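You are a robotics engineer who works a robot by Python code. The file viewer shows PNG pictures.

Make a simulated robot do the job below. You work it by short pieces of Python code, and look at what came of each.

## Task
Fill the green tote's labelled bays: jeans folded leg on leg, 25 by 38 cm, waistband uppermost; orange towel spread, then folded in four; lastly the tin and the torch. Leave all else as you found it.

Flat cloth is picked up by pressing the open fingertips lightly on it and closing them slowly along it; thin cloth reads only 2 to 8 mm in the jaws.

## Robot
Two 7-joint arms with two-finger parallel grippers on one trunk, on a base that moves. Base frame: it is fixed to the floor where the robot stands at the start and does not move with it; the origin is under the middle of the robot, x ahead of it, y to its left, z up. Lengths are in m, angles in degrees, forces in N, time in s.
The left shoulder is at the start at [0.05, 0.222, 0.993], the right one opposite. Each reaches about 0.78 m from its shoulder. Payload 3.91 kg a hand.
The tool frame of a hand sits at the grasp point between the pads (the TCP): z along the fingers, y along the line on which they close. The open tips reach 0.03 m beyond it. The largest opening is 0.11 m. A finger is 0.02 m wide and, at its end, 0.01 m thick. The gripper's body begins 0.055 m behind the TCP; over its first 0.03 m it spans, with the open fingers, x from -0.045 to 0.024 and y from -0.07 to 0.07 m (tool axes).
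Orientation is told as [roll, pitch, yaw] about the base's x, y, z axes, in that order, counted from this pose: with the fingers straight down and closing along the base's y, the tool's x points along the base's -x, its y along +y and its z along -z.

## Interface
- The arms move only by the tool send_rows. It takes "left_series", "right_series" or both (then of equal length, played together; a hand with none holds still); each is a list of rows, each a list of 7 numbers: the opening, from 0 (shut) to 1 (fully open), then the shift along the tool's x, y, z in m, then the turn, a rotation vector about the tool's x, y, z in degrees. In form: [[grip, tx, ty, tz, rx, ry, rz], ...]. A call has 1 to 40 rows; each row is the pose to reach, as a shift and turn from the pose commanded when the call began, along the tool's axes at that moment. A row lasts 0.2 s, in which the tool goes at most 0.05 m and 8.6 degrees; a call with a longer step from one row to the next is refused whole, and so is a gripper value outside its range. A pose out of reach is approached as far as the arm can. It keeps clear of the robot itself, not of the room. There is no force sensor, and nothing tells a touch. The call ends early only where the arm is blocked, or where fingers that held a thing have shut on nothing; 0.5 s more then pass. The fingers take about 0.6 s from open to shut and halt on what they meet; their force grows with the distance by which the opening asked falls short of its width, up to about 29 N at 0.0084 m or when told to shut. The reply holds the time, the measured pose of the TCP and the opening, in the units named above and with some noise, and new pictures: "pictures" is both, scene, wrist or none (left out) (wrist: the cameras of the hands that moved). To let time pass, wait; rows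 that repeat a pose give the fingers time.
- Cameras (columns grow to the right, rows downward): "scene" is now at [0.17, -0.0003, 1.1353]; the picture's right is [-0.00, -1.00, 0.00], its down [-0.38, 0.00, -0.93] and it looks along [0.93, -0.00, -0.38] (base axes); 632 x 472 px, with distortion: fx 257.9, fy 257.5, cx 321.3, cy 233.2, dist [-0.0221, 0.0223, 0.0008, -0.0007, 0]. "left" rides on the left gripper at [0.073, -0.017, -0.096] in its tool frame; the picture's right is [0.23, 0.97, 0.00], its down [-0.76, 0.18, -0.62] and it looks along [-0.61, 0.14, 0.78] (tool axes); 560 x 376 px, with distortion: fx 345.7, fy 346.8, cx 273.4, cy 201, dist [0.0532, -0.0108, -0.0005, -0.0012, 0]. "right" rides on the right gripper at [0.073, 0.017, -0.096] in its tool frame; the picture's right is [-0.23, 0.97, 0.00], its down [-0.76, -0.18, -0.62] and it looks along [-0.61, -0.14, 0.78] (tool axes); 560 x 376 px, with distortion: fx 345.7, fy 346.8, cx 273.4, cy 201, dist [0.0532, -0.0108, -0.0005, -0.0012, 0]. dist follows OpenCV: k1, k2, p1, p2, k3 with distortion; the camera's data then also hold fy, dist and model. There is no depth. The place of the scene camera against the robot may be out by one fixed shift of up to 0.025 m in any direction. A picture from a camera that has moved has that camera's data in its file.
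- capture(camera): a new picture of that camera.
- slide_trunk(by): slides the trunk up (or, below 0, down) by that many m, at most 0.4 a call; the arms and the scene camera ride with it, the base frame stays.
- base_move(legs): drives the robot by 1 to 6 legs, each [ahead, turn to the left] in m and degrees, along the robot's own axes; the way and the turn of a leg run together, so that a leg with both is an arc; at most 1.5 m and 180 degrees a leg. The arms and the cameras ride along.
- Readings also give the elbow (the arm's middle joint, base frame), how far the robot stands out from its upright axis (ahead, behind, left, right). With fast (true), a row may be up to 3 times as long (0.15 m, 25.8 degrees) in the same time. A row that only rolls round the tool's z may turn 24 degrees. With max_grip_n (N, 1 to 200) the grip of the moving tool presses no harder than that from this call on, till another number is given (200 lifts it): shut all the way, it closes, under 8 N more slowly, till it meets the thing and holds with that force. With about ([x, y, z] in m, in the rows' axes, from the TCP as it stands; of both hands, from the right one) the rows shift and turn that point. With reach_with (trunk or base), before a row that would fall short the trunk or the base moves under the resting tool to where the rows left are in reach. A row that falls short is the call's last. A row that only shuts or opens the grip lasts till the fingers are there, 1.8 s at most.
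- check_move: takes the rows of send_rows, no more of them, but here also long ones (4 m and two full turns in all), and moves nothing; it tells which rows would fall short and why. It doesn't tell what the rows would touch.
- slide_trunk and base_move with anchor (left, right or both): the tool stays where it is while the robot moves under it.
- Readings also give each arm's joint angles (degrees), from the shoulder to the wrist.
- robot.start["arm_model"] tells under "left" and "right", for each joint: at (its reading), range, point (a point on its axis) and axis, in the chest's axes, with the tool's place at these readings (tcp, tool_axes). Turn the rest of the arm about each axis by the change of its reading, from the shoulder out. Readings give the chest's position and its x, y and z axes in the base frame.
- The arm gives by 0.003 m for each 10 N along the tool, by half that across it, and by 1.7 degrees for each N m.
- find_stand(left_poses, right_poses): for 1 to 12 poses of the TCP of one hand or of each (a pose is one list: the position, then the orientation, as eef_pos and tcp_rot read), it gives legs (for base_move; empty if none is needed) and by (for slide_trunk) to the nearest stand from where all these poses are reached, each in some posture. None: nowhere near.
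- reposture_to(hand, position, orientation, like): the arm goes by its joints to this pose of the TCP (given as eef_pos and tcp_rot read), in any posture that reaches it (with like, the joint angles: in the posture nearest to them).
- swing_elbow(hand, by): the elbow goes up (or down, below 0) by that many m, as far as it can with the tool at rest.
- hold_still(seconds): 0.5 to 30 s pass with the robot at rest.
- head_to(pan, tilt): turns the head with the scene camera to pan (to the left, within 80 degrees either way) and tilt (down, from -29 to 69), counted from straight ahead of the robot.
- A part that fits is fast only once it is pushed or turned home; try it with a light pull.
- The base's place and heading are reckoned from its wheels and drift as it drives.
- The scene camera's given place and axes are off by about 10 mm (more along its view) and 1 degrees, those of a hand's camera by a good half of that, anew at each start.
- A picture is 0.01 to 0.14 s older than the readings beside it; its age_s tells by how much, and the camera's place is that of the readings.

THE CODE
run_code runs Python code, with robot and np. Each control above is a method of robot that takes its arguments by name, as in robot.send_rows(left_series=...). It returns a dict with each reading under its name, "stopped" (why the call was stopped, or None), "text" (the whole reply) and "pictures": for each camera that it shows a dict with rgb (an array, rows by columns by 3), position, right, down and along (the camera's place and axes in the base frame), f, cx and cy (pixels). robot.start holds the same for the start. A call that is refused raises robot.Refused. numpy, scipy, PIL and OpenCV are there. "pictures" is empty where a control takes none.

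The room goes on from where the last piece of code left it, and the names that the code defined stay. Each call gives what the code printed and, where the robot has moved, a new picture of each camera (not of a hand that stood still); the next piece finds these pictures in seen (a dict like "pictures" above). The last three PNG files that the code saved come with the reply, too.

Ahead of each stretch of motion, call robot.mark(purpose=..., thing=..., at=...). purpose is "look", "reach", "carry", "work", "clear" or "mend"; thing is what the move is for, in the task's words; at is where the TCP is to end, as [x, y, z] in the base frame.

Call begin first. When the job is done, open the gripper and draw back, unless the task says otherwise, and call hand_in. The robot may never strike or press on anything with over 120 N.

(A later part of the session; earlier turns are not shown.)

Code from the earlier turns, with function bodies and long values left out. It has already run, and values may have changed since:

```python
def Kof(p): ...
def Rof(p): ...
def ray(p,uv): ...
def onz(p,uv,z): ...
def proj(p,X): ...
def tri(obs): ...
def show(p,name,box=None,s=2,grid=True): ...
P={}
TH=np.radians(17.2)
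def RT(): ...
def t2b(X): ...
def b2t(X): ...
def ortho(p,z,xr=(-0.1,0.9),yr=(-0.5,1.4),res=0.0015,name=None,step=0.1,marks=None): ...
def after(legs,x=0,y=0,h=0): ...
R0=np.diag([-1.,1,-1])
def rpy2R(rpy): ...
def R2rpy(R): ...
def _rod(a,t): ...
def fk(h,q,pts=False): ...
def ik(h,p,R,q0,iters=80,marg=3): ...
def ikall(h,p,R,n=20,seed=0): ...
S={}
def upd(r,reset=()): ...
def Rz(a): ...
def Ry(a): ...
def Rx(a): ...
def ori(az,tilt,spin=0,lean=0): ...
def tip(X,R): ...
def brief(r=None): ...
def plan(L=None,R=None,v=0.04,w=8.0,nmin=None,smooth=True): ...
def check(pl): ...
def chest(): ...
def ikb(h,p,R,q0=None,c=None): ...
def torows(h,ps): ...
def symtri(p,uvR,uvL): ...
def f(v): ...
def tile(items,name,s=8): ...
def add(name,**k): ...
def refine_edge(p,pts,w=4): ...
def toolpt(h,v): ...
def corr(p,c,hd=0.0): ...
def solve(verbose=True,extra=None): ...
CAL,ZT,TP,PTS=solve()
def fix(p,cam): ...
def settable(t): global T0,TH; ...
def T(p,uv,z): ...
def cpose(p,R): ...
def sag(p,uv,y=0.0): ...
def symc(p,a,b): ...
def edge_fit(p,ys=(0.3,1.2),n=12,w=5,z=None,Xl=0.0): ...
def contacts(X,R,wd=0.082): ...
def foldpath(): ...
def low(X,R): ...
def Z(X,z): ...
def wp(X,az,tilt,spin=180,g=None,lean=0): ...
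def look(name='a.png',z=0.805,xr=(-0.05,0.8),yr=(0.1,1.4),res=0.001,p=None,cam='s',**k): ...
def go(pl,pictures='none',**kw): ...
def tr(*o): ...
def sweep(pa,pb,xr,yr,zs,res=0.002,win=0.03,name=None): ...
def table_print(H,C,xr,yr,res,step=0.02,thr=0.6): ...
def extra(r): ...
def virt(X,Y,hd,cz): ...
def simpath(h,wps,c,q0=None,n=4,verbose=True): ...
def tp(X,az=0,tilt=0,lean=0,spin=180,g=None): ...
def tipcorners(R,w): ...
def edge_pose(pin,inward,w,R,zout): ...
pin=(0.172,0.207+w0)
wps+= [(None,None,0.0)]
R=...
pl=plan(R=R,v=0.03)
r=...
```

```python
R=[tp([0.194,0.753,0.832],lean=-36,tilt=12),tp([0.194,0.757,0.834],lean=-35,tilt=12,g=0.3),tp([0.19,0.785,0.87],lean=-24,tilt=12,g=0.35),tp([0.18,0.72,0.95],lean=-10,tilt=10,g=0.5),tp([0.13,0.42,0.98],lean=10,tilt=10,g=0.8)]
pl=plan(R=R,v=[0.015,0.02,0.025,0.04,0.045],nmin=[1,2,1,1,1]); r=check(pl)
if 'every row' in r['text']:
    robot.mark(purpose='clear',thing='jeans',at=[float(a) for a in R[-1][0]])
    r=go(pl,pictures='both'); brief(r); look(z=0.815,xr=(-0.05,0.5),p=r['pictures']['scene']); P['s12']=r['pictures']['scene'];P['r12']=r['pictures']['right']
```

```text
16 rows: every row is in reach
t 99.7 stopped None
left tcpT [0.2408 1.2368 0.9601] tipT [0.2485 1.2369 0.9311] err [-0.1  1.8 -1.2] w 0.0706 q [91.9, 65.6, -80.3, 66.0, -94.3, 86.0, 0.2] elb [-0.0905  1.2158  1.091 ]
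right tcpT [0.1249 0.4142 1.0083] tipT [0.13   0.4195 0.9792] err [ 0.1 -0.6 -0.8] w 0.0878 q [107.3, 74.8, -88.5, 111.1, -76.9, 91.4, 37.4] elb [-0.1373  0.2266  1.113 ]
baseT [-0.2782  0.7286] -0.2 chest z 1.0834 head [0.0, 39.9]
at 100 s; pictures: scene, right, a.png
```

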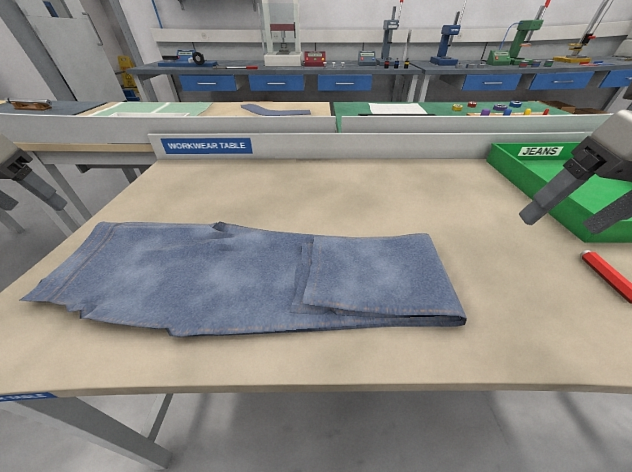

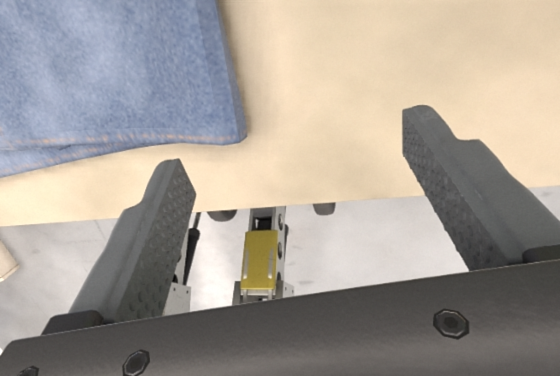

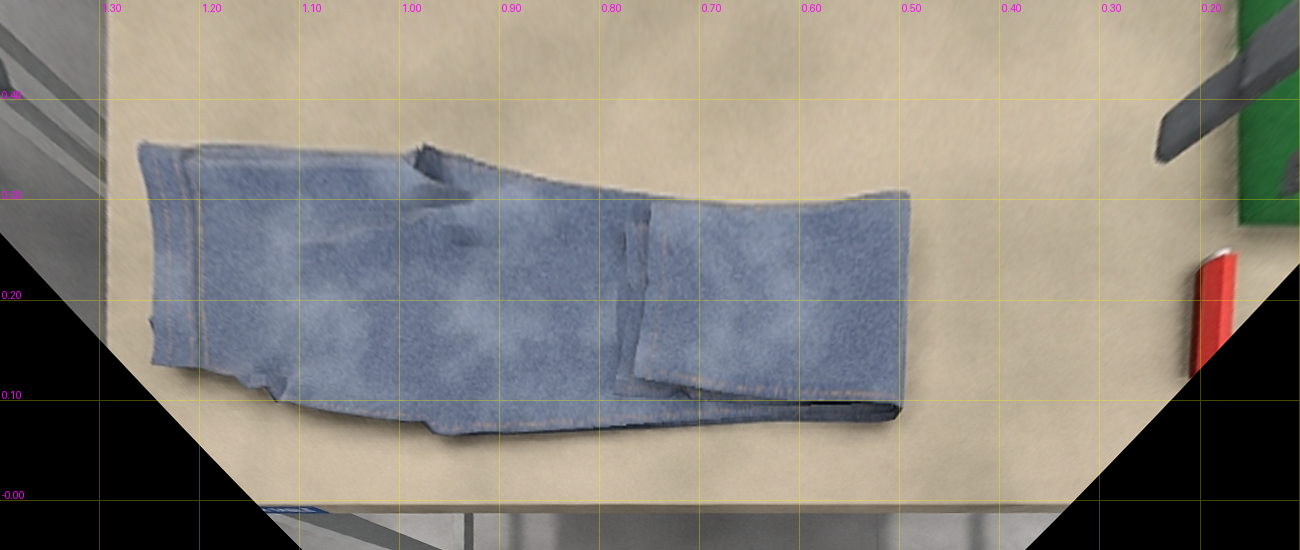

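```python
wai=[tp([0.24,1.21,0.81],lean=-20),tp([0.237,1.12,0.93],lean=-15),tp([0.23,0.95,1.05],lean=-3),tp([0.224,0.78,1.05],lean=10,az=-2),tp([0.216,0.63,0.96],lean=25,tilt=6,az=-4),tp([0.212,0.52,0.855],lean=36,tilt=10,az=-5)]
for X,Y,hd in((-0.2,0.711,-26),(-0.2,0.708,-30),(-0.22,0.712,-32),(-0.18,0.70,-28)):
    print(X,hd); simpath('left',wai,virt(X,Y,hd,1.083))
```

```text
-0.2 -26
   left [  80.  112. -100.   71.  -60.   80.  -22.] 0.0 elbT [-0.0183  1.1843  1.0966]
   left [ 75. 119. -72.  97. -67.  92.   6.] 0.0 elbT [-0.0509  1.1845  1.1224]
   left [ 31. 101.   1. 115. -64. 112.  54.] 0.0001 elbT [0.0589 1.1568 1.1432]
   left [-18. 144.  35. 111. -45.  87.  65.] 0.0001 elbT [0.0986 0.9986 1.3122]
   left [-63. 144.  77. 111. -74.  95.  94.] 0.0791 elbT [0.2161 0.9325 1.1934]
   left [-63. 144.  64. 112. -77.  70.  90.] 0.2034 elbT [0.2176 0.9331 1.1892]
-0.2 -30
   left [  83.  118. -102.   70.  -61.   81.  -24.] 0.0002 elbT [-0.0141  1.1719  1.0942]
   left [ 74. 126. -74.  97. -65.  91.   3.] 0.0 elbT [-0.0514  1.1695  1.1331]
   left [ 55. 107. -23. 116. -63. 112.  52.] 0.0001 elbT [0.0523 1.1508 1.1431]
   left [-14. 138.  32. 114. -47.  90.  68.] 0.0002 elbT [0.1109 1.006  1.301 ]
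   left [-63. 144.  76. 110. -73.  99.  97.] 0.0565 elbT [0.2306 0.8999 1.1931]
   left [-63. 144.  63. 115. -81.  74.  99.] 0.1796 elbT [0.2322 0.9005 1.1889]
-0.22 -32
   left [  83.  117. -103.   66.  -60.   82.  -25.] 0.0003 elbT [-0.0132  1.1685  1.0923]
   left [ 74. 125. -74.  94. -65.  91.   2.] 0.0 elbT [-0.0514  1.1681  1.1325]
   left [ 55. 107. -24. 113. -65. 112.  50.] 0.0001 elbT [0.0467 1.1459 1.1438]
   left [-14. 136.  30. 112. -49.  91.  67.] 0.0002 elbT [0.1058 1.0046 1.294 ]
   left [-63. 144.  74. 107. -74. 101.  95.] 0.0474 elbT [0.2173 0.8888 1.1925]
   left [-63. 144.  62. 112. -81.  75.  98.] 0.1707 elbT [0.2188 0.8894 1.1885]
-0.18 -28
   left [  82.  118. -102.   72.  -61.   81.  -25.] 0.0002 elbT [-0.013   1.1703  1.0954]
   left [ 74. 127. -74.  99. -65.  91.   2.] 0.0 elbT [-0.0513  1.1661  1.1335]
   left [ 56. 107. -22. 119. -61. 112.  52.] 0.0001 elbT [0.0532 1.1522 1.1441]
   left [-12. 139.  33. 117. -45.  88.  69.] 0.0002 elbT [0.1143 1.0067 1.3062]
   left [-63. 144.  77. 114. -72.  98.  99.] 0.0627 elbT [0.2435 0.9068 1.1936]
   left [-63. 144.  64. 118. -81.  73. 100.] 0.1857 elbT [0.2451 0.9073 1.1893]
at 100 s; pictures: none, as the robot has not moved
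```

```python
A=[tp([0.24,1.21,0.81],lean=-20),tp([0.237,1.12,0.93],lean=-15),tp([0.23,0.95,1.05],lean=-5),tp([0.224,0.79,1.05],lean=3,az=-2,tilt=5)]
B=[A[-1],tp([0.216,0.63,0.96],lean=25,tilt=6,az=-4),tp([0.212,0.52,0.855],lean=36,tilt=10,az=-5)]
w,q=simpath('left',A,chest())
for s in (0.33,0.66,1.0):
    x,y,h=after([[0.08*s,-28*s]],-0.278,0.729,0); q,e=ikb('left',*A[-1][:2],q,virt(x,y,h,1.083)); print(np.round(q),e)
simpath('left',B,virt(x,y,h,1.083),q)
Rw=ori(0,0,180,-7); w0=0.06; pinw=(0.24,1.265-w0)
e0=edge_pose(pinw,(0,-1),w0,Rw,0.7985)
check(plan(L=[(e0[0]+[0,0,0.03],Rw,e0[2]),e0]+A))
```

```text
left [ 80.  47. -81.  25. -76.  92. -23.] 0.0001 elbT [-0.0172  1.1575  1.0476]
   left [ 92.  56. -81.  62. -79.  98.   9.] 0.0 elbT [-0.0474  1.1875  1.0937]
   left [106.  37. -80.  72. -79. 109.  39.] 0.0001 elbT [0.0076 1.1156 1.1574]
   left [109.  14. -83.  70. -82. 106.  55.] 0.0001 elbT [0.0458 1.0042 1.1816]
[110.  31. -82.  89. -79. 109.  68.] 1.2592073548526548e-05
[111.  46. -80. 105. -74. 112.  78.] 2.5030184997548502e-06
[122.  63. -87. 119. -67. 112.  85.] 7.118036517493033e-05
   left [122.  63. -87. 119. -67. 112.  85.] 0.0001 elbT [0.1823 1.0475 1.1643]
   left [ 110.   19. -100.   95.  -74.  111.   98.] 0.0001 elbT [0.2247 0.8247 1.1763]
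   left [  95.  -13. -111.   54.  -83.  111.   90.] 0.0002 elbT [0.1603 0.6742 1.0997]
21 rows: every row is in reach
at 100 s; pictures: scene
```

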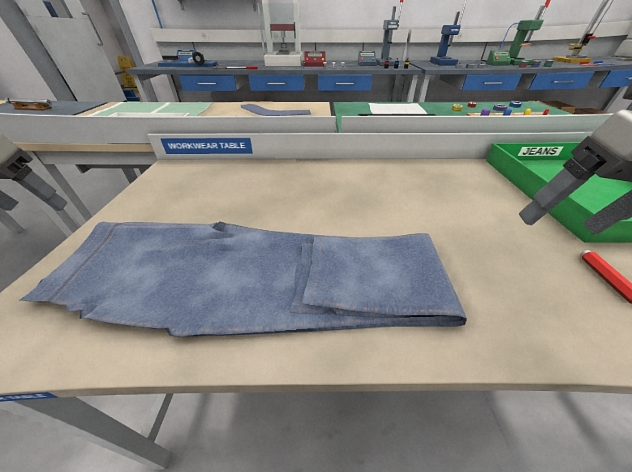

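```python
e0=edge_pose(pinw,(0,-1),w0,Rw,0.7995)
robot.mark(purpose='reach',thing='jeans, waistband',at=[float(a) for a in e0[0]])
r=go(plan(L=[(e0[0]+[0,0,0.03],Rw,e0[2]),e0],v=[0.03,0.009]),pictures='wrist'); brief(r); print(S['left_tcp_rot'],R2rpy(Rw))
```

```text
t 101.6 stopped None
left tcpT [0.2403 1.24   0.8344] tipT [0.2403 1.2364 0.8046] err [0.3 1.5 0.5] w 0.0595 q [79.7, 51.3, -82.1, 37.4, -87.1, 86.5, -14.5] elb [-0.0324  1.173   1.05  ]
right tcpT [0.1247 0.4142 1.0084] tipT [0.1298 0.4194 0.9793] err [-0.2 -0.6 -0.7] w 0.0878 q [107.4, 74.8, -88.5, 111.1, -77.0, 91.5, 37.6] elb [-0.1373  0.2266  1.113 ]
baseT [-0.2782  0.7286] -0.2 chest z 1.0834 head [0.0, 39.9]
[6.9, 0.0, -162.8] [   7.        0.     -163.0884]
at 102 s; pictures: scene, left
```

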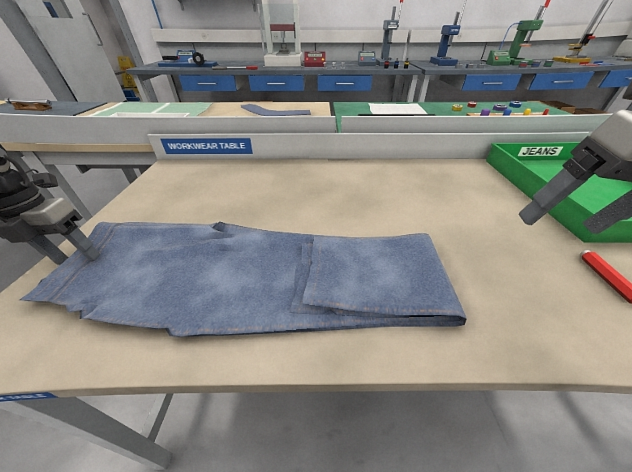

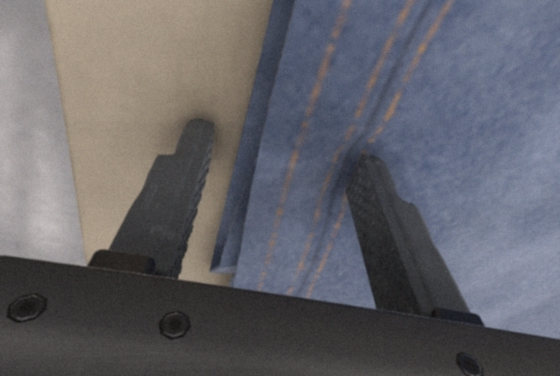

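```python
wps=[edge_pose(pinw,(0,-1),w,ori(0,0,180,-ln),z) for w,ln,z in((0.046,9,0.799),(0.03,12,0.7993),(0.015,16,0.801),(0.006,20,0.8035))]
wps+= [(None,None,0.0)]
robot.mark(purpose='work',thing='jeans, pinch the waistband',at=[float(a) for a in wps[-2][0]])
r=go(plan(L=wps,nmin=[2,2,2,2,1])); brief(r)
if S['left_gripper_width']>0.002:
    L=[tp([0.239,1.185,0.855],lean=-20),A[1]]
    robot.mark(purpose='work',thing='jeans, fold the waist third on top',at=[float(a) for a in L[-1][0]])
    r=go(plan(L=L,v=0.025),pictures='both'); brief(r); show(r['pictures']['scene'],'a.png',box=(0,120,300,360),s=4)
```

```text
t 103.9 stopped None
left tcpT [0.2403 1.2198 0.8352] tipT [0.2404 1.2097 0.807 ] err [ 0.3  1.7 -0.3] w 0.0082 q [78.3, 47.1, -77.3, 25.7, -78.8, 92.0, -22.3] elb [-0.0181  1.1582  1.044 ]
right tcpT [0.1247 0.4141 1.0083] tipT [0.1297 0.4193 0.9792] err [-0.2 -0.7 -0.8] w 0.0878 q [107.4, 74.8, -88.5, 111.1, -76.9, 91.5, 37.6] elb [-0.1373  0.2266  1.113 ]
baseT [-0.2782  0.7286] -0.2 chest z 1.0834 head [0.0, 39.9]
t 106.0 stopped None
left tcpT [0.2374 1.1295 0.9578] tipT [0.2375 1.1219 0.9288] err [ 0.4  1.8 -1.2] w 0.0078 q [89.4, 55.4, -76.2, 62.0, -81.7, 99.6, 8.8] elb [-0.0461  1.1866  1.086 ]
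right tcpT [0.125  0.4144 1.0083] tipT [0.13   0.4196 0.9792] err [ 0.1 -0.4 -0.8] w 0.0878 q [107.4, 74.8, -88.5, 111.1, -76.9, 91.5, 37.6] elb [-0.1373  0.2266  1.113 ]
baseT [-0.2782  0.7286] -0.2 chest z 1.0833 head [0.0, 39.9]
at 106 s; pictures: scene, left, a.png
```

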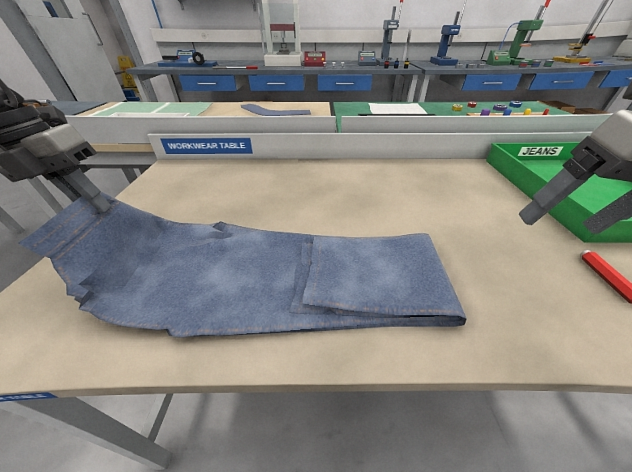

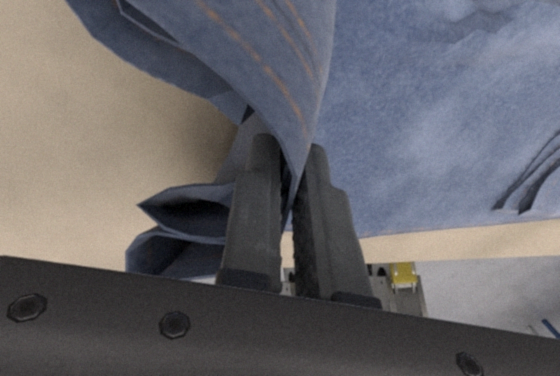

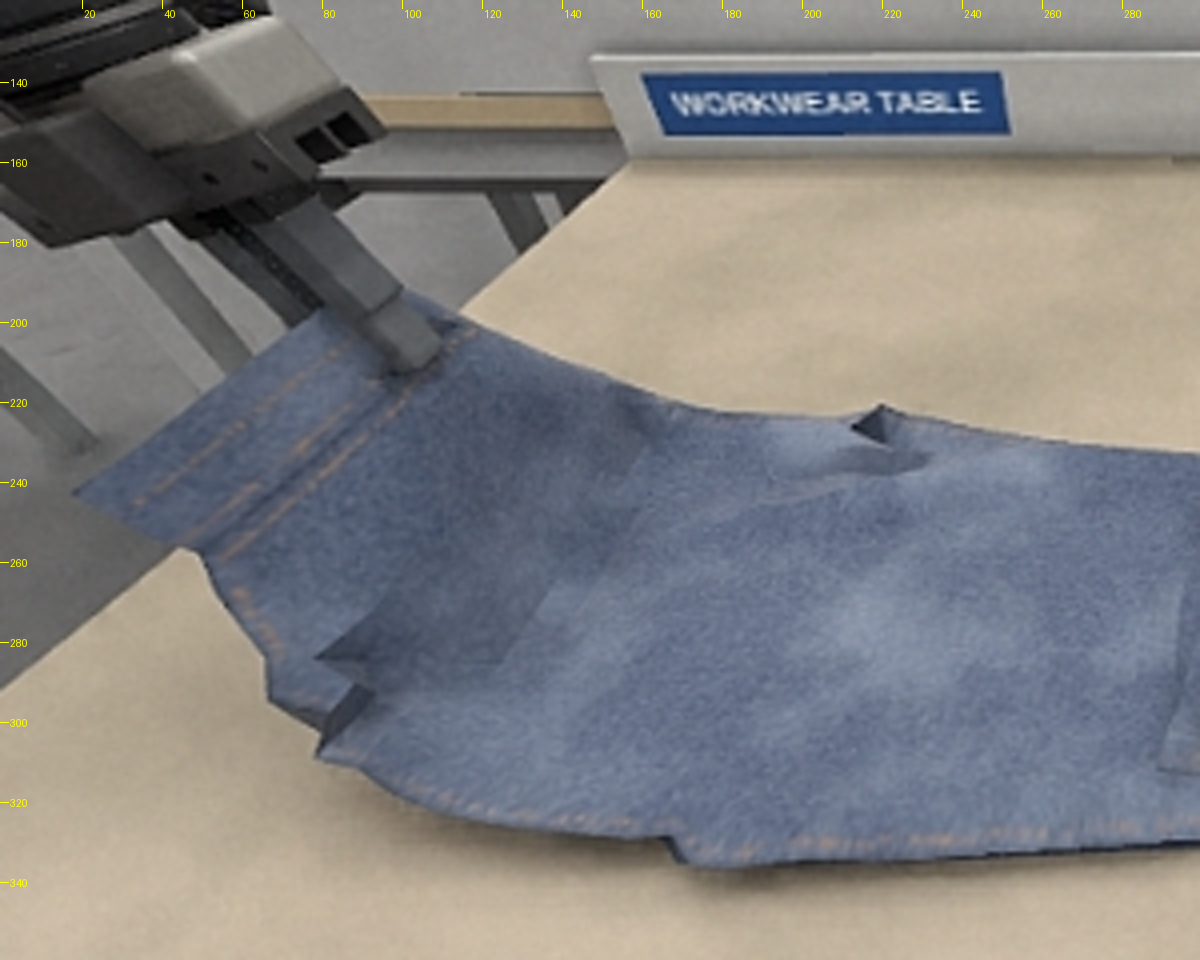

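```python
L=[tp([0.23,0.95,1.06],lean=-5),tp([0.224,0.79,1.06],lean=3,az=-2,tilt=5)]
robot.mark(purpose='work',thing='jeans, fold the waist third on top',at=[float(a) for a in L[-1][0]])
r=go(plan(L=L,v=0.032)); brief(r)
r=upd(robot.base_move(legs=[[0.08,-28]],anchor='left'),('left','right')); print(extra(r)); brief(r)
L=[tp([0.217,0.65,0.975],lean=22,tilt=6,az=-4),tp([0.212,0.545,0.865],lean=36,tilt=10,az=-5)]
pl=plan(L=L,v=0.028); check(pl)
```

```text
t 109.8 stopped None
left tcpT [0.2228 0.7892 1.0871] tipT [0.2254 0.7906 1.0572] err [ 1.5  0.6 -2.7] w 0.0078 q [114.1, 13.3, -90.4, 67.7, -75.7, 102.9, 53.9] elb [0.0369 1.0025 1.203 ]
right tcpT [0.125  0.4144 1.0083] tipT [0.13   0.4196 0.9792] err [ 0.1 -0.4 -0.8] w 0.0878 q [109.7, 74.7, -91.0, 111.1, -76.5, 91.0, 37.5] elb [-0.1382  0.2269  1.115 ]
baseT [-0.2782  0.7286] -0.2 chest z 1.0827 head [0.1, 39.9]
[]
t 114.9 stopped None
left tcpT [0.2243 0.792  1.0876] tipT [0.227  0.7935 1.0578] err [0. 0. 0.] w 0.0078 q [123.8, 62.0, -88.8, 116.6, -66.3, 112.3, 83.9] elb [0.1787 1.0492 1.17  ]
right tcpT [0.0112 0.2428 1.0086] tipT [0.0182 0.245  0.9795] err [0. 0. 0.] w 0.0878 q [109.0, 74.8, -90.2, 111.1, -76.7, 91.0, 37.6] elb [-0.3099  0.1986  1.114 ]
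baseT [-0.201   0.7121] -27.7 chest z 1.0826 head [0.0, 39.9]
13 rows: every row is in reach
at 116 s; pictures: scene, right, left
```

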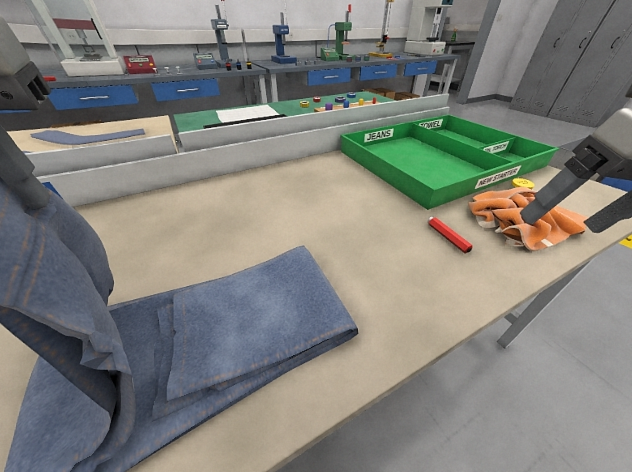

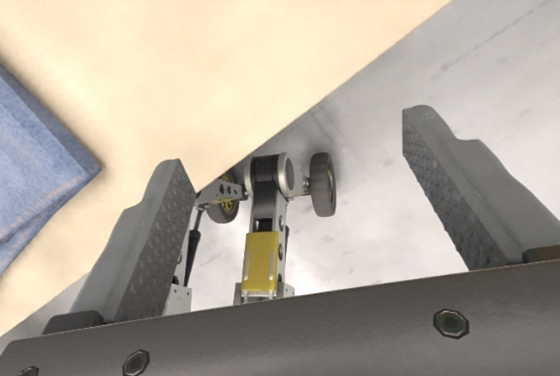

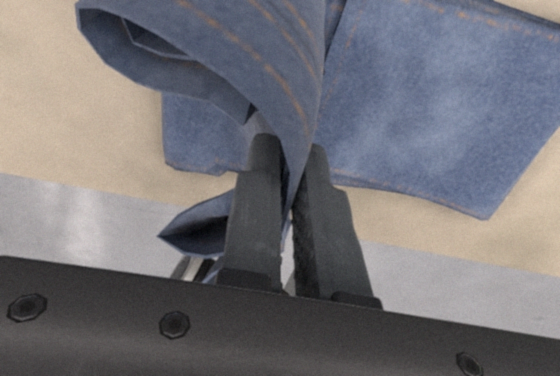

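```python
s13=fix(seen['scene'],'s'); print(edge_fit(s13,ys=(0.0,0.6),n=5)); print(T(s13,[(426,209.5)],ZT),PTS['tFLb'],T(s13,[(358,332),(303,246)],0.815))
robot.mark(purpose='work',thing='jeans, fold the waist third on top',at=[float(a) for a in L[-1][0]])
r=go(pl,pictures='both'); brief(r); look(z=0.82,xr=(-0.05,0.5),yr=(0.3,1.1),res=0.0008,p=r['pictures']['scene'],step=0.05)
```

```text
[[-0.0072  0.0072  0.7959]
 [ 0.0025  0.1482  0.7959]
 [ 0.0024  0.2991  0.7959]
 [ 0.0024  0.4498  0.7959]
 [ 0.0023  0.6004  0.7959]]
[[0.2959 0.1352 0.7959]] [0.2935 0.1354 0.7982] [[0.0836 0.5015 0.815 ]
 [0.3014 0.4937 0.815 ]]
t 119.2 stopped None
left tcpT [0.2058 0.5289 0.8888] tipT [0.2115 0.546  0.8648] err [-0.5  1.1 -0.1] w 0.0078 q [103.8, -10.5, -121.1, 64.1, -71.0, 103.3, 91.7] elb [0.1636 0.6901 1.141 ]
right tcpT [0.011  0.2427 1.009 ] tipT [0.0181 0.245  0.9799] err [-0.2 -0.   0.4] w 0.0878 q [109.1, 74.8, -90.2, 111.1, -76.7, 91.0, 37.6] elb [-0.3099  0.1986  1.114 ]
baseT [-0.2009  0.7121] -27.7 chest z 1.0822 head [0.0, 39.9]
at 120 s; pictures: scene, left, a.png
```

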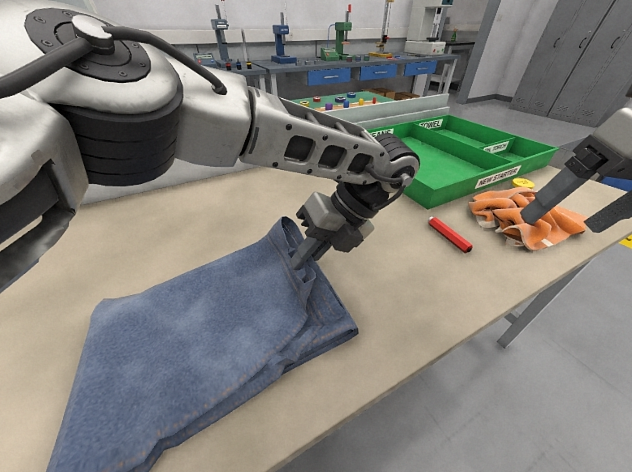

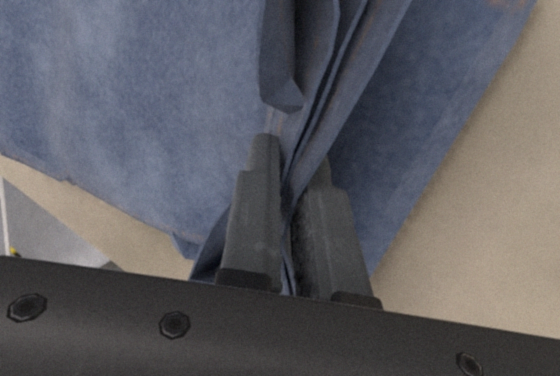

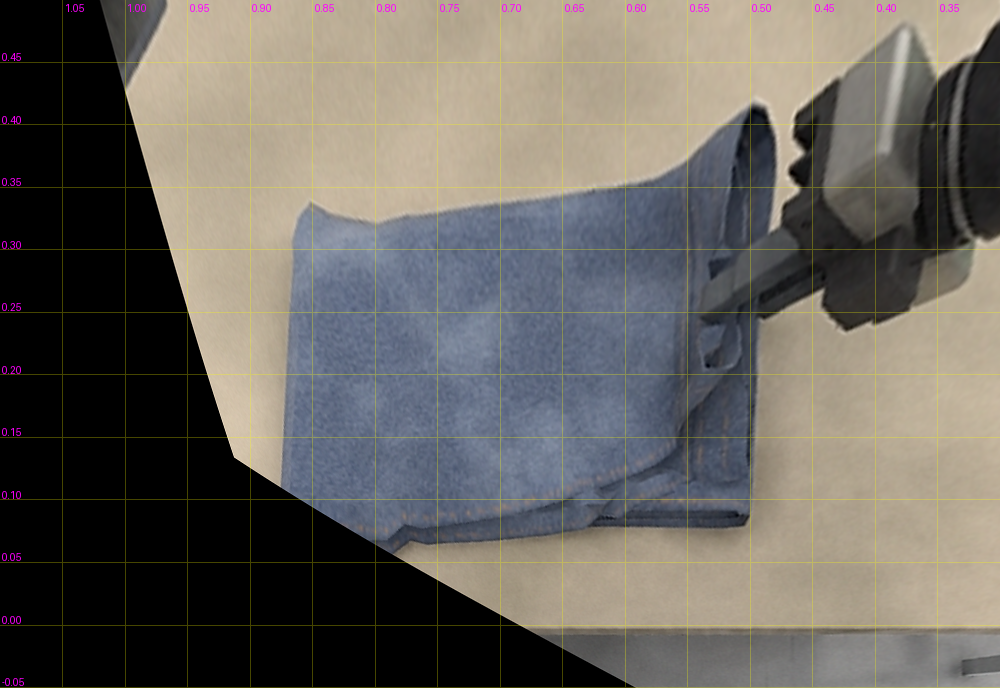

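```python
L=[tp([0.21,0.543,0.85],lean=42,tilt=8,az=-5),tp([0.21,0.535,0.85],lean=43,tilt=8,az=-5,g=0.3),tp([0.205,0.495,0.868],lean=38,tilt=10,az=-5,g=0.4),tp([0.20,0.49,0.92],lean=22,tilt=10,az=-5,g=0.5),tp([0.2,0.52,0.99],lean=0,tilt=10,az=-5,g=0.7)]
pl=plan(L=L,v=[0.015,0.02,0.025,0.03,0.04],nmin=[1,2,1,1,1]); r=check(pl)
if 'every row' in r['text']:
    robot.mark(purpose='clear',thing='jeans',at=[float(a) for a in L[-1][0]])
    r=go(pl,pictures='both'); brief(r); look(z=0.825,xr=(-0.05,0.5),yr=(0.3,1.1),res=0.0008,p=r['pictures']['scene'],step=0.05)
```

```text
11 rows: every row is in reach
t 123.2 stopped None
left tcpT [0.1942 0.5203 1.0196] tipT [0.1993 0.5198 0.99  ] err [-0.6 -0.2  0.1] w 0.0768 q [113.5, 14.2, -95.4, 90.8, -77.0, 91.6, 98.2] elb [0.2098 0.8078 1.198 ]
right tcpT [0.0108 0.2423 1.0087] tipT [0.0178 0.2446 0.9796] err [-0.5 -0.5  0.1] w 0.0878 q [109.1, 74.9, -90.2, 111.1, -76.7, 91.0, 37.6] elb [-0.3099  0.1986  1.114 ]
baseT [-0.2009  0.7121] -27.7 chest z 1.0823 head [0.0, 39.9]
at 123 s; pictures: scene, left, a.png
```

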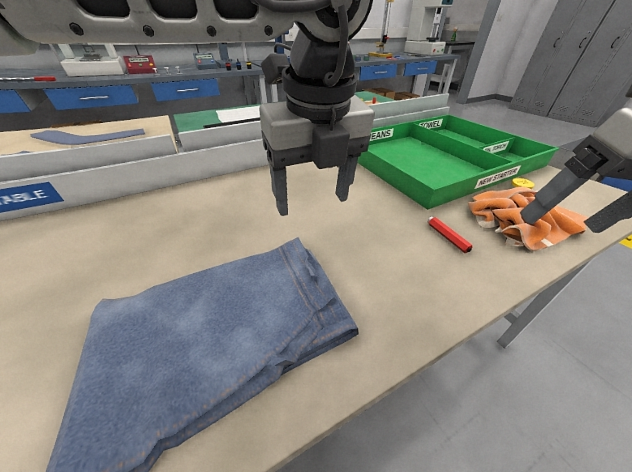

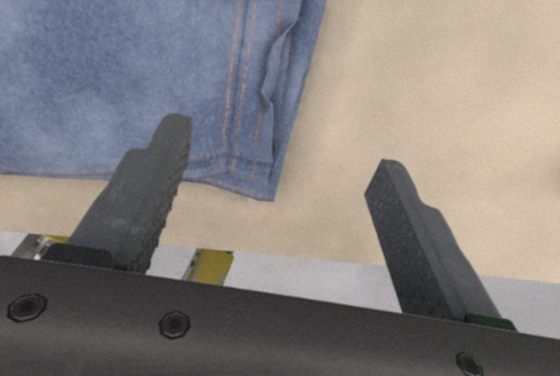

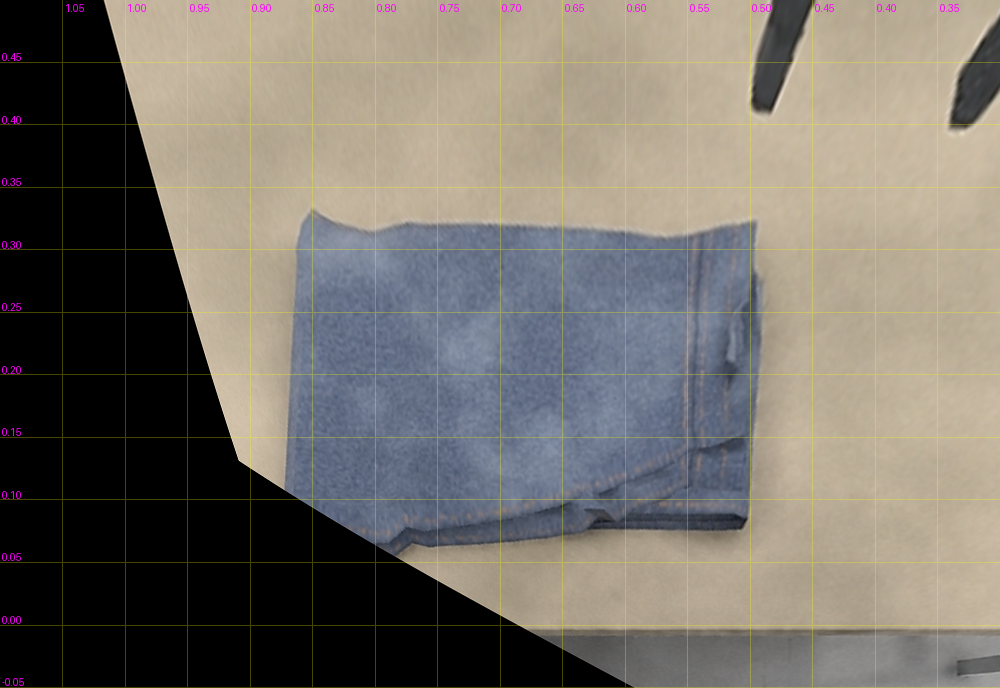

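```python
P['s14']=seen['scene'];P['l14']=seen['left']
pinb=(0.198,0.562); Rb=ori(0,0,180,16)
e0=edge_pose(pinb,(0,1),0.08,Rb,0.7995)
pL,RL_=cpose([0.36,0.36,-0.04],Rz(20)@Ry(-10)@Rz(180)@R0)
L=[tp([0.22,0.70,1.02],tilt=10),(pL,RL_,0.7),(None,None,None)]
R=[tp([0.09,0.33,0.95],tilt=5,lean=14,g=0.75),(e0[0]+t2b([0,-0.01,0.07])-t2b([0,0,0]),Rb,e0[2]),(e0[0]+[0,0,0.035],Rb,e0[2])]
pl=plan(L=L,R=R,v=[0.04,0.04,0.02]); r=check(pl)
clos=[edge_pose(pinb,(0,1),w,ori(0,0,180,ln),z) for w,ln,z in((0.065,20,0.7988),(0.05,25,0.7988),(0.036,33,0.7993),(0.026,42,0.8005))]
simpath('right',[e0]+clos+[tp([0.2,0.62,0.95],lean=35),tp([0.2,0.68,1.1],lean=25),tp([0.2,0.66,1.2],lean=25)],chest())
if 'every row' in r['text']:
    robot.mark(purpose='reach',thing='folded jeans',at=[float(a) for a in e0[0]])
    r=go(pl,pictures='both'); brief(r)
    look('b.png',z=0.815,xr=(0.05,0.34),yr=(0.42,0.68),res=0.0004,cam='r',step=0.02,p=r['pictures']['right'])
```

```text
13 rows: every row is in reach
   right [ 88.  17. -98.  84. -78.  71.  36.] 0.0003 elbT [-0.0344  0.2969  1.0688]
   right [ 86.  18. -97.  83. -76.  70.  34.] 0.0 elbT [-0.0374  0.2941  1.0607]
   right [ 84.  19. -95.  83. -74.  69.  32.] 0.0001 elbT [-0.0421  0.2904  1.0501]
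   right [ 80.  21. -91.  81. -69.  67.  26.] 0.0002 elbT [-0.051   0.2846  1.0321]
   right [ 75.  22. -87.  79. -63.  66.  19.] 0.0002 elbT [-0.0609  0.2811  1.0107]
   right [ 93.  13. -85.  84. -62.  72.  41.] 0.0 elbT [-0.0223  0.3121  1.0987]
   right [114.  -4. -79.  64. -55.  89.  49.] 0.0001 elbT [-0.0025  0.4042  1.2043]
   right [124. -11. -74.  40. -51. 105.  41.] 0.0001 elbT [-0.0169  0.449   1.2494]
t 126.3 stopped None
left tcpT [0.2835 0.864  1.0422] tipT [0.2886 0.8633 1.0126] err [-0.3  0.5 -0.1] w 0.0768 q [120.1, 79.2, -92.5, 117.1, -80.8, 106.0, 58.4] elb [0.1375 1.1098 1.12  ]
right tcpT [0.1974 0.516  0.877 ] tipT [0.1975 0.5243 0.8481] err [-0.6  0.8  0.4] w 0.0789 q [91.8, 17.3, -96.8, 85.1, -75.3, 73.8, 37.3] elb [-0.036   0.2951  1.089 ]
baseT [-0.2009  0.7121] -27.7 chest z 1.0825 head [0.0, 39.9]
at 126 s; pictures: scene, right, left, b.png
```

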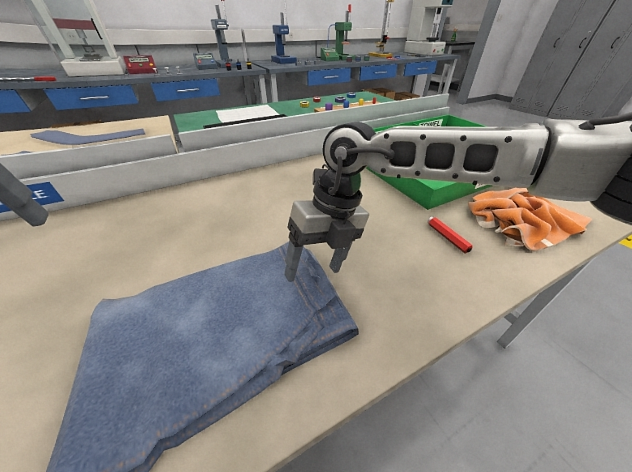

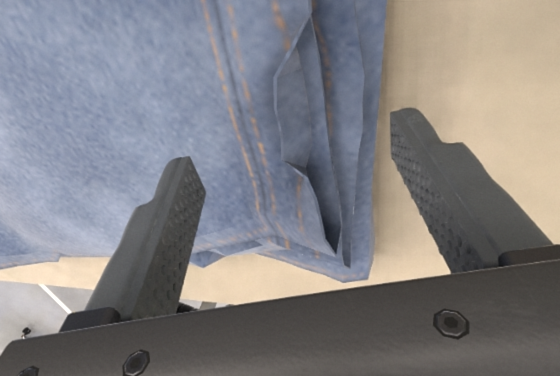

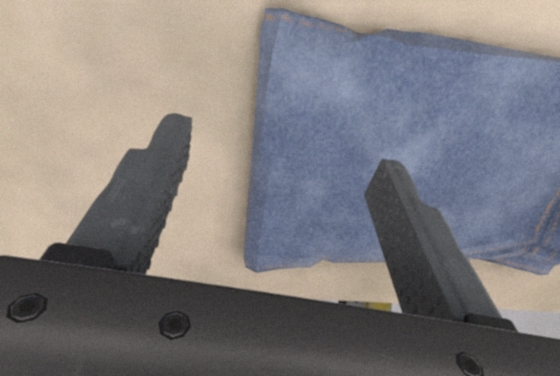

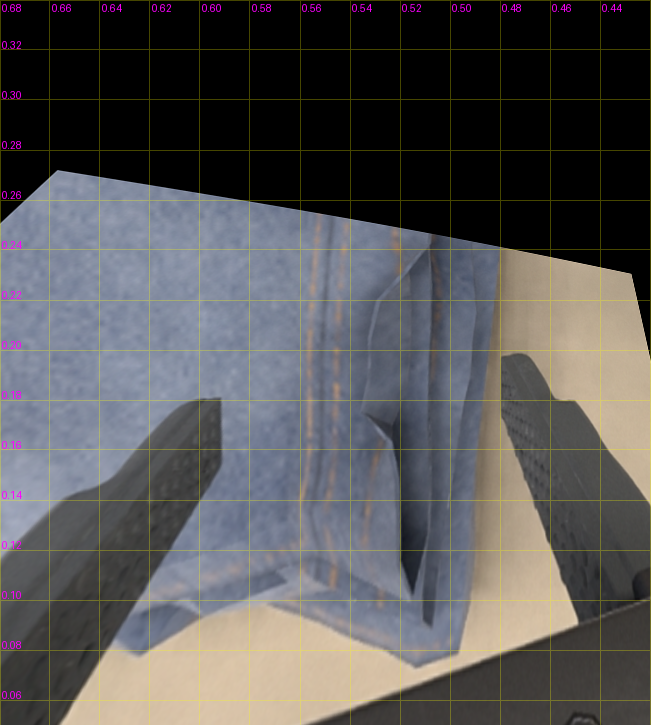

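```python
P['l15']=seen['left']
pinb=(0.198,0.558); e0=edge_pose(pinb,(0,1),0.09,ori(0,0,180,15),0.7988)
robot.mark(purpose='reach',thing='folded jeans',at=[float(a) for a in e0[0]])
r=go(plan(R=[(e0[0]+[0,0,0.018],e0[1],e0[2]),e0],v=0.009),pictures='wrist'); brief(r); print(S['right_tcp_rot'],R2rpy(e0[1]))
```

```text
t 127.6 stopped None
left tcpT [0.2835 0.8639 1.0424] tipT [0.2886 0.8632 1.0128] err [-0.3  0.4  0.1] w 0.0768 q [120.1, 79.1, -92.5, 117.1, -80.8, 106.0, 58.4] elb [0.1375 1.1098 1.12  ]
right tcpT [0.1979 0.5071 0.843 ] tipT [0.1979 0.5149 0.814 ] err [-0.1  0.3  1.5] w 0.0902 q [88.7, 17.4, -98.8, 83.7, -77.9, 71.5, 35.5] elb [-0.036   0.2951  1.073 ]
baseT [-0.2009  0.7121] -27.7 chest z 1.0825 head [0.0, 39.9]
[-15.1, 0.1, -162.8] [ -15.        0.     -163.0884]
at 128 s; pictures: scene, right
```

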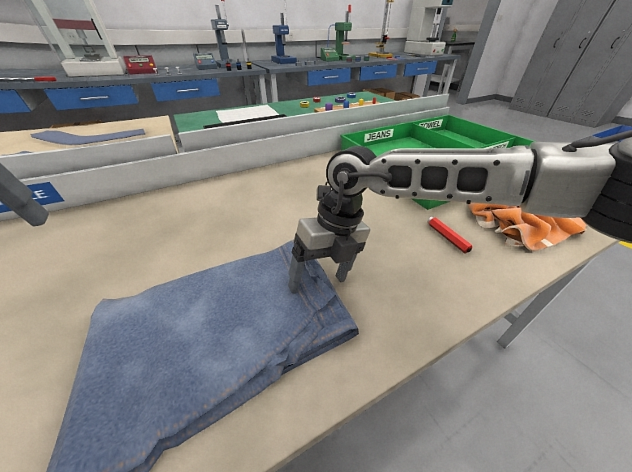

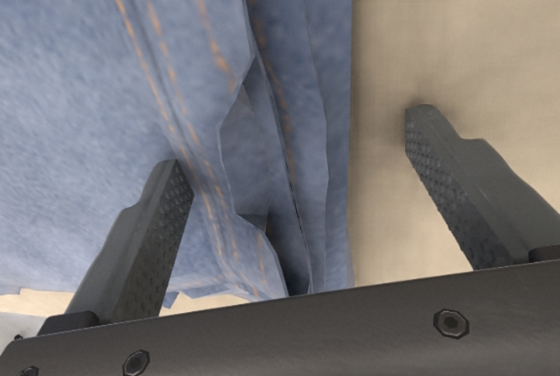

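```python
clos=[edge_pose(pinb,(0,1),w,ori(0,0,180,ln),z) for w,ln,z in((0.075,16.5,0.7983),(0.06,20,0.7983),(0.047,25,0.7985),(0.036,32,0.799),(0.028,40,0.7995))]+[(None,None,0.0)]
robot.mark(purpose='work',thing='folded jeans, grip all layers',at=[float(a) for a in clos[-2][0]])
r=go(plan(R=clos,nmin=[2,2,2,2,2,1]),pictures='both'); brief(r); show(r['pictures']['scene'],'a.png',box=(220,170,420,370),s=5)
```

```text
t 131.2 stopped None
left tcpT [0.2833 0.864  1.0423] tipT [0.2884 0.8632 1.0127] err [-0.5  0.5  0. ] w 0.0768 q [120.1, 79.2, -92.5, 117.1, -80.8, 106.0, 58.4] elb [0.1375 1.1098 1.12  ]
right tcpT [0.1982 0.528  0.8394] tipT [0.1982 0.5473 0.8165] err [0.2 0.  2.8] w 0.0154 q [76.5, 22.3, -88.4, 79.3, -64.2, 66.6, 20.1] elb [-0.0603  0.2805  1.017 ]
baseT [-0.2009  0.7121] -27.7 chest z 1.0825 head [0.0, 39.9]
at 131 s; pictures: scene, right, a.png
```

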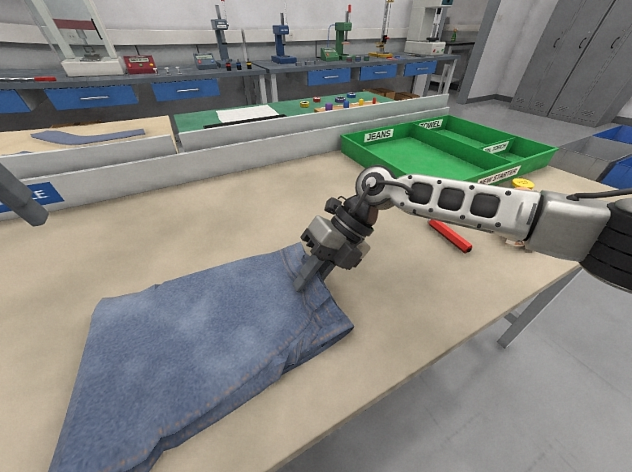

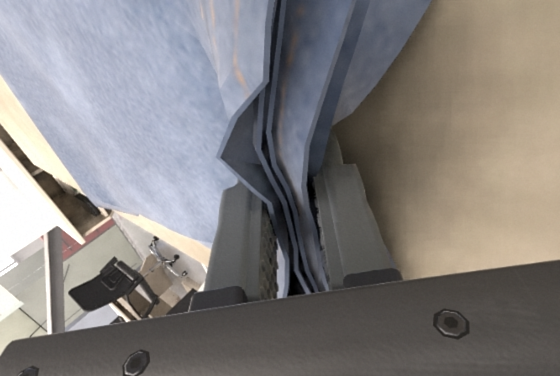

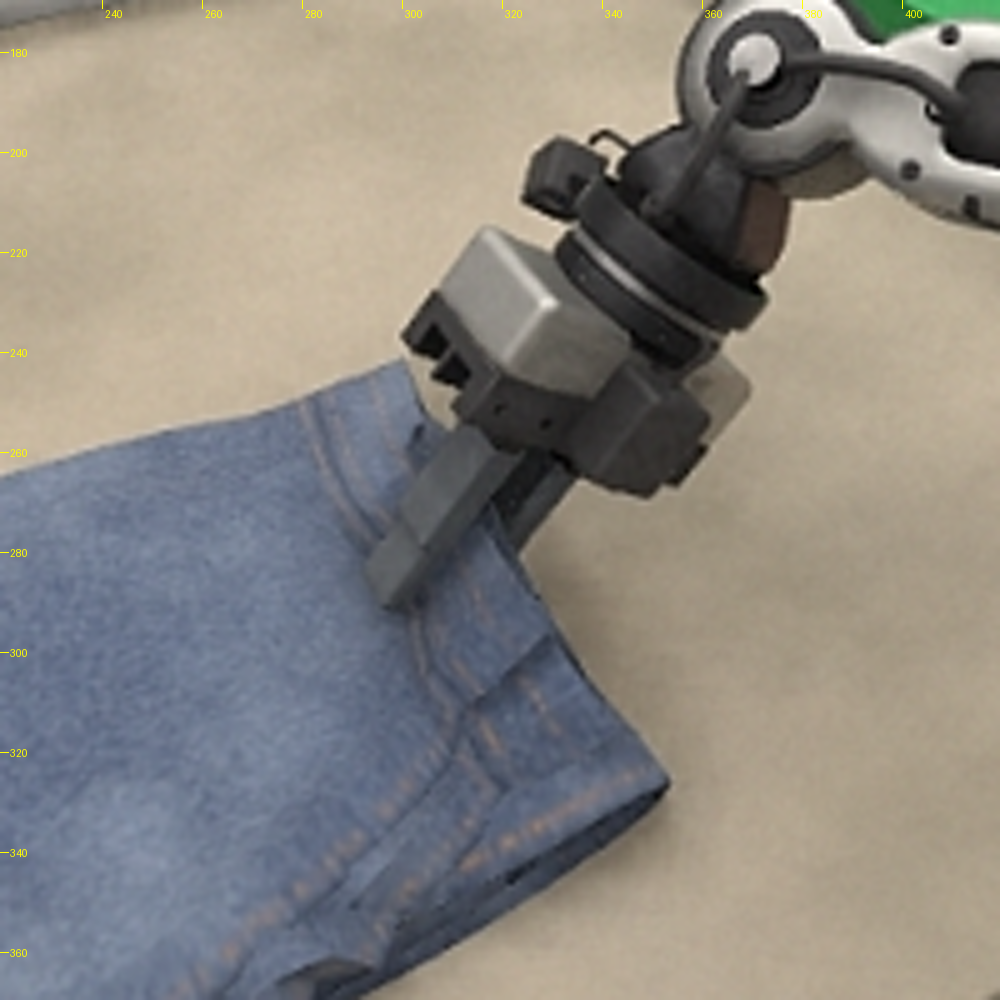

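```python
R=[tp([0.2,0.56,0.87],lean=40),tp([0.2,0.62,0.98],lean=35),tp([0.2,0.66,1.06],lean=30)]
robot.mark(purpose='carry',thing='folded jeans',at=[float(a) for a in R[-1][0]])
r=go(plan(R=R,v=0.025),pictures='both'); brief(r)
```

```text
t 134.5 stopped None
left tcpT [0.2839 0.8637 1.0421] tipT [0.289  0.8629 1.0125] err [ 0.   0.2 -0.2] w 0.0768 q [120.1, 79.1, -92.5, 117.1, -80.7, 106.0, 58.4] elb [0.1375 1.1098 1.12  ]
right tcpT [0.1992 0.6452 1.086 ] tipT [0.1992 0.6603 1.0601] err [-0.8  0.2  0. ] w 0.0146 q [106.5, 3.0, -79.5, 73.7, -56.5, 82.8, 47.8] elb [-0.0058  0.3633  1.171 ]
baseT [-0.2009  0.7121] -27.7 chest z 1.0825 head [0.0, 39.9]
at 135 s; pictures: scene, right
```

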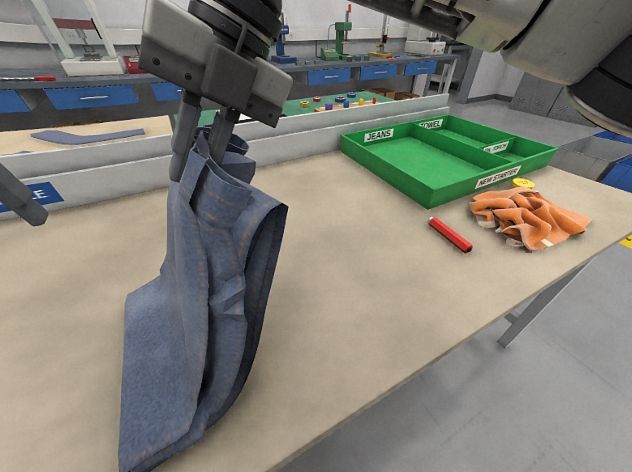

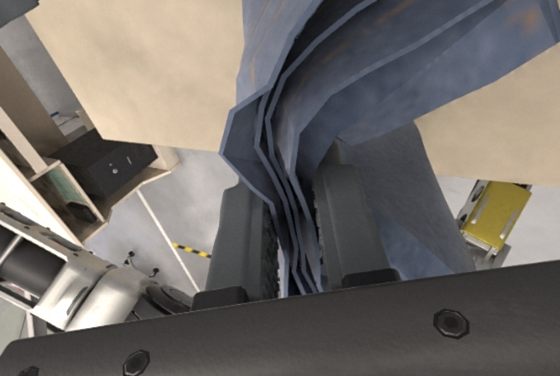

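```python
def ctp(x,az,lean,tilt=0,g=None,spin=180):
    cp,cR=chest(); R=cR@Rz(az)@Ry(-tilt)@Rx(lean)@Rz(spin)@R0; p=cp+cR@np.array([x[0],x[1],0]); p[2]=x[2]
    return (p-0.03*R[:,2],R,g)
print((np.array(S['right_eef_pos'])-chest()[0])@chest()[1])
R=[tp([0.2,0.67,1.17],lean=30),ctp([0.46,0.0,1.235],-25,38),ctp([0.5,-0.19,1.245],-90,50)]
pl=plan(R=R,v=0.03,w=6); check(pl); w,q=simpath('right',R,chest())
lay=[tp([0.385,-0.038,1.245],az=-90,lean=50),tp([0.62,-0.038,1.23],az=-90,lean=75),tp([0.68,-0.038,1.14],az=-90,lean=75),tp([0.60,-0.038,1.04],az=-90,lean=65),tp([0.48,-0.038,0.94],az=-90,lean=50),tp([0.375,-0.038,0.865],az=-90,lean=40)]
for cz in(1.083,1.15): print(cz); simpath('right',lay,virt(-0.115,0.15,0,cz),q)
legs=[[-0.12,-45],[0.15,-17.3],[0.36,0],[0.2,90]]
x,y=b2t([*S['robot x, y, heading'][:2],0])[:2]; hd=S['robot x, y, heading'][2]-np.degrees(TH)
for i in range(1,5): print(after(legs[:i],x,y,hd))
```

```text
[0.3857 0.1271 0.0037]
24 rows: every row is in reach
   right [118.  -5. -74.  53. -51.  96.  46.] 0.0 elbT [-0.0105  0.4143  1.2268]
   right [127.  24. -80.  75. -58.  83.  87.] 0.0 elbT [-0.1121  0.2952  1.252 ]
   right [144.  43. -99.  98. -88.  83. 144.] 0.0001 elbT [-0.2242  0.2593  1.2669]
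1.083
   right [144.  43. -99.  98. -88.  83. 145.] 0.0 elbT [ 0.0747 -0.26    1.268 ]
   right [ 122.   27. -106.   65. -119.   45.  146.] 0.0002 elbT [ 0.1709 -0.1906  1.2221]
   right [ 110.   20. -108.   51. -125.   34.  149.] 0.0001 elbT [ 0.206  -0.1582  1.1734]
   right [ 110.   34. -111.   82. -134.   45.  164.] 0.0 elbT [ 0.1803 -0.2223  1.1625]
   right [ 106.   45. -111.  108. -132.   59.  169.] 0.0001 elbT [ 0.1506 -0.271   1.1378]
   right [  85.   55.  -95.  125. -137.   74.  169.] 0.0001 elbT [ 0.123  -0.3031  1.0639]
1.15
   right [ 140.   48. -102.  110.  -94.   78.  153.] 0.0001 elbT [ 0.0765 -0.2793  1.3115]
   right [ 117.   31. -109.   74. -131.   43.  159.] 0.0001 elbT [ 0.1745 -0.2074  1.2656]
   right [ 104.   22. -110.   56. -139.   32.  164.] 0.0 elbT [ 0.2104 -0.1684  1.2127]
   right [  98.   35. -105.   82. -147.   46.  169.] 0.0 elbT [ 0.1879 -0.2277  1.1792]
   right [  88.   46. -100.  106. -145.   60.  169.] 0.0 elbT [ 0.1546 -0.2737  1.138 ]
   right [  68.   53.  -90.  121. -150.   71.  169.] 0.0 elbT [ 0.1164 -0.298   1.0786]
(np.float64(-0.2757484080069449), np.float64(0.8019433345263491), np.float64(-72.71157436162198))
(np.float64(-0.2533041310140997), np.float64(0.6542076540196919), np.float64(-90.011574361622))
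(np.float64(-0.25337685487248834), np.float64(0.29420766136519144), np.float64(-90.011574361622))
(np.float64(-0.12607862380034057), np.float64(0.16685798868618468), np.float64(-0.011574361621995544))
at 139 s; pictures: scene
```

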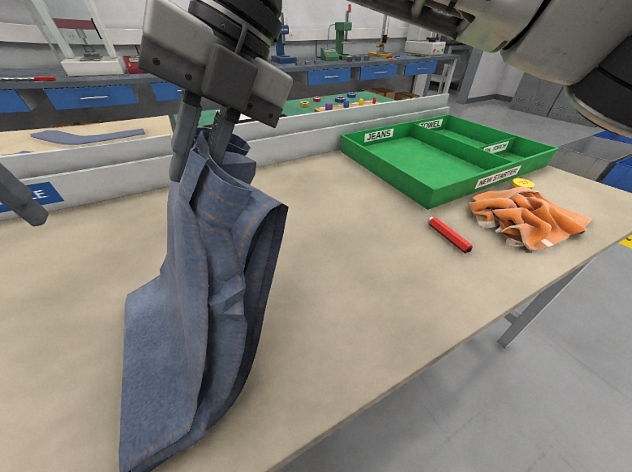

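```python
robot.mark(purpose='carry',thing='folded jeans',at=[float(a) for a in t2b([0.35,-0.01,1.26])])
r=go(pl,pictures='scene'); brief(r); show(r['pictures']['scene'],'a.png',s=1.5)
if S['right_gripper_width']>0.01:
    r=upd(robot.base_move(legs=[[-0.12,-45],[0.15,-17.3],[0.335,0],[0.2,90]]),('left','right')); print(extra(r)); brief(r)
```

```text
t 144.9 stopped None
left tcpT [0.2838 0.8635 1.0421] tipT [0.2889 0.8628 1.0125] err [-0.   0.  -0.2] w 0.0768 q [120.1, 79.2, -92.5, 117.1, -80.8, 106.0, 58.4] elb [0.1375 1.1098 1.12  ]
right tcpT [0.1321 0.3224 1.2639] tipT [0.1525 0.3118 1.2446] err [-1.2  0.5 -0.4] w 0.0144 q [144.1, 43.1, -99.2, 98.0, -87.7, 83.3, 144.3] elb [-0.2255  0.2597  1.268 ]
baseT [-0.2009  0.7121] -27.7 chest z 1.0826 head [0.0, 39.9]
[]
t 154.9 stopped None
left tcpT [0.24   0.5673 1.0418] tipT [0.2449 0.5691 1.0122] err [0. 0. 0.] w 0.0768 q [119.8, 79.2, -92.3, 117.1, -80.8, 106.0, 58.4] elb [-0.0091  0.7102  1.119 ]
right tcpT [0.373  0.0212 1.2646] tipT [0.396  0.022  1.2453] err [0. 0. 0.] w 0.0142 q [144.0, 43.1, -98.9, 97.9, -87.9, 83.4, 144.4] elb [ 0.0919 -0.2089  1.267 ]
baseT [-0.1088  0.1996] 1.7 chest z 1.0826 head [0.0, 39.9]
at 155 s; pictures: scene, right, left, a.png
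```

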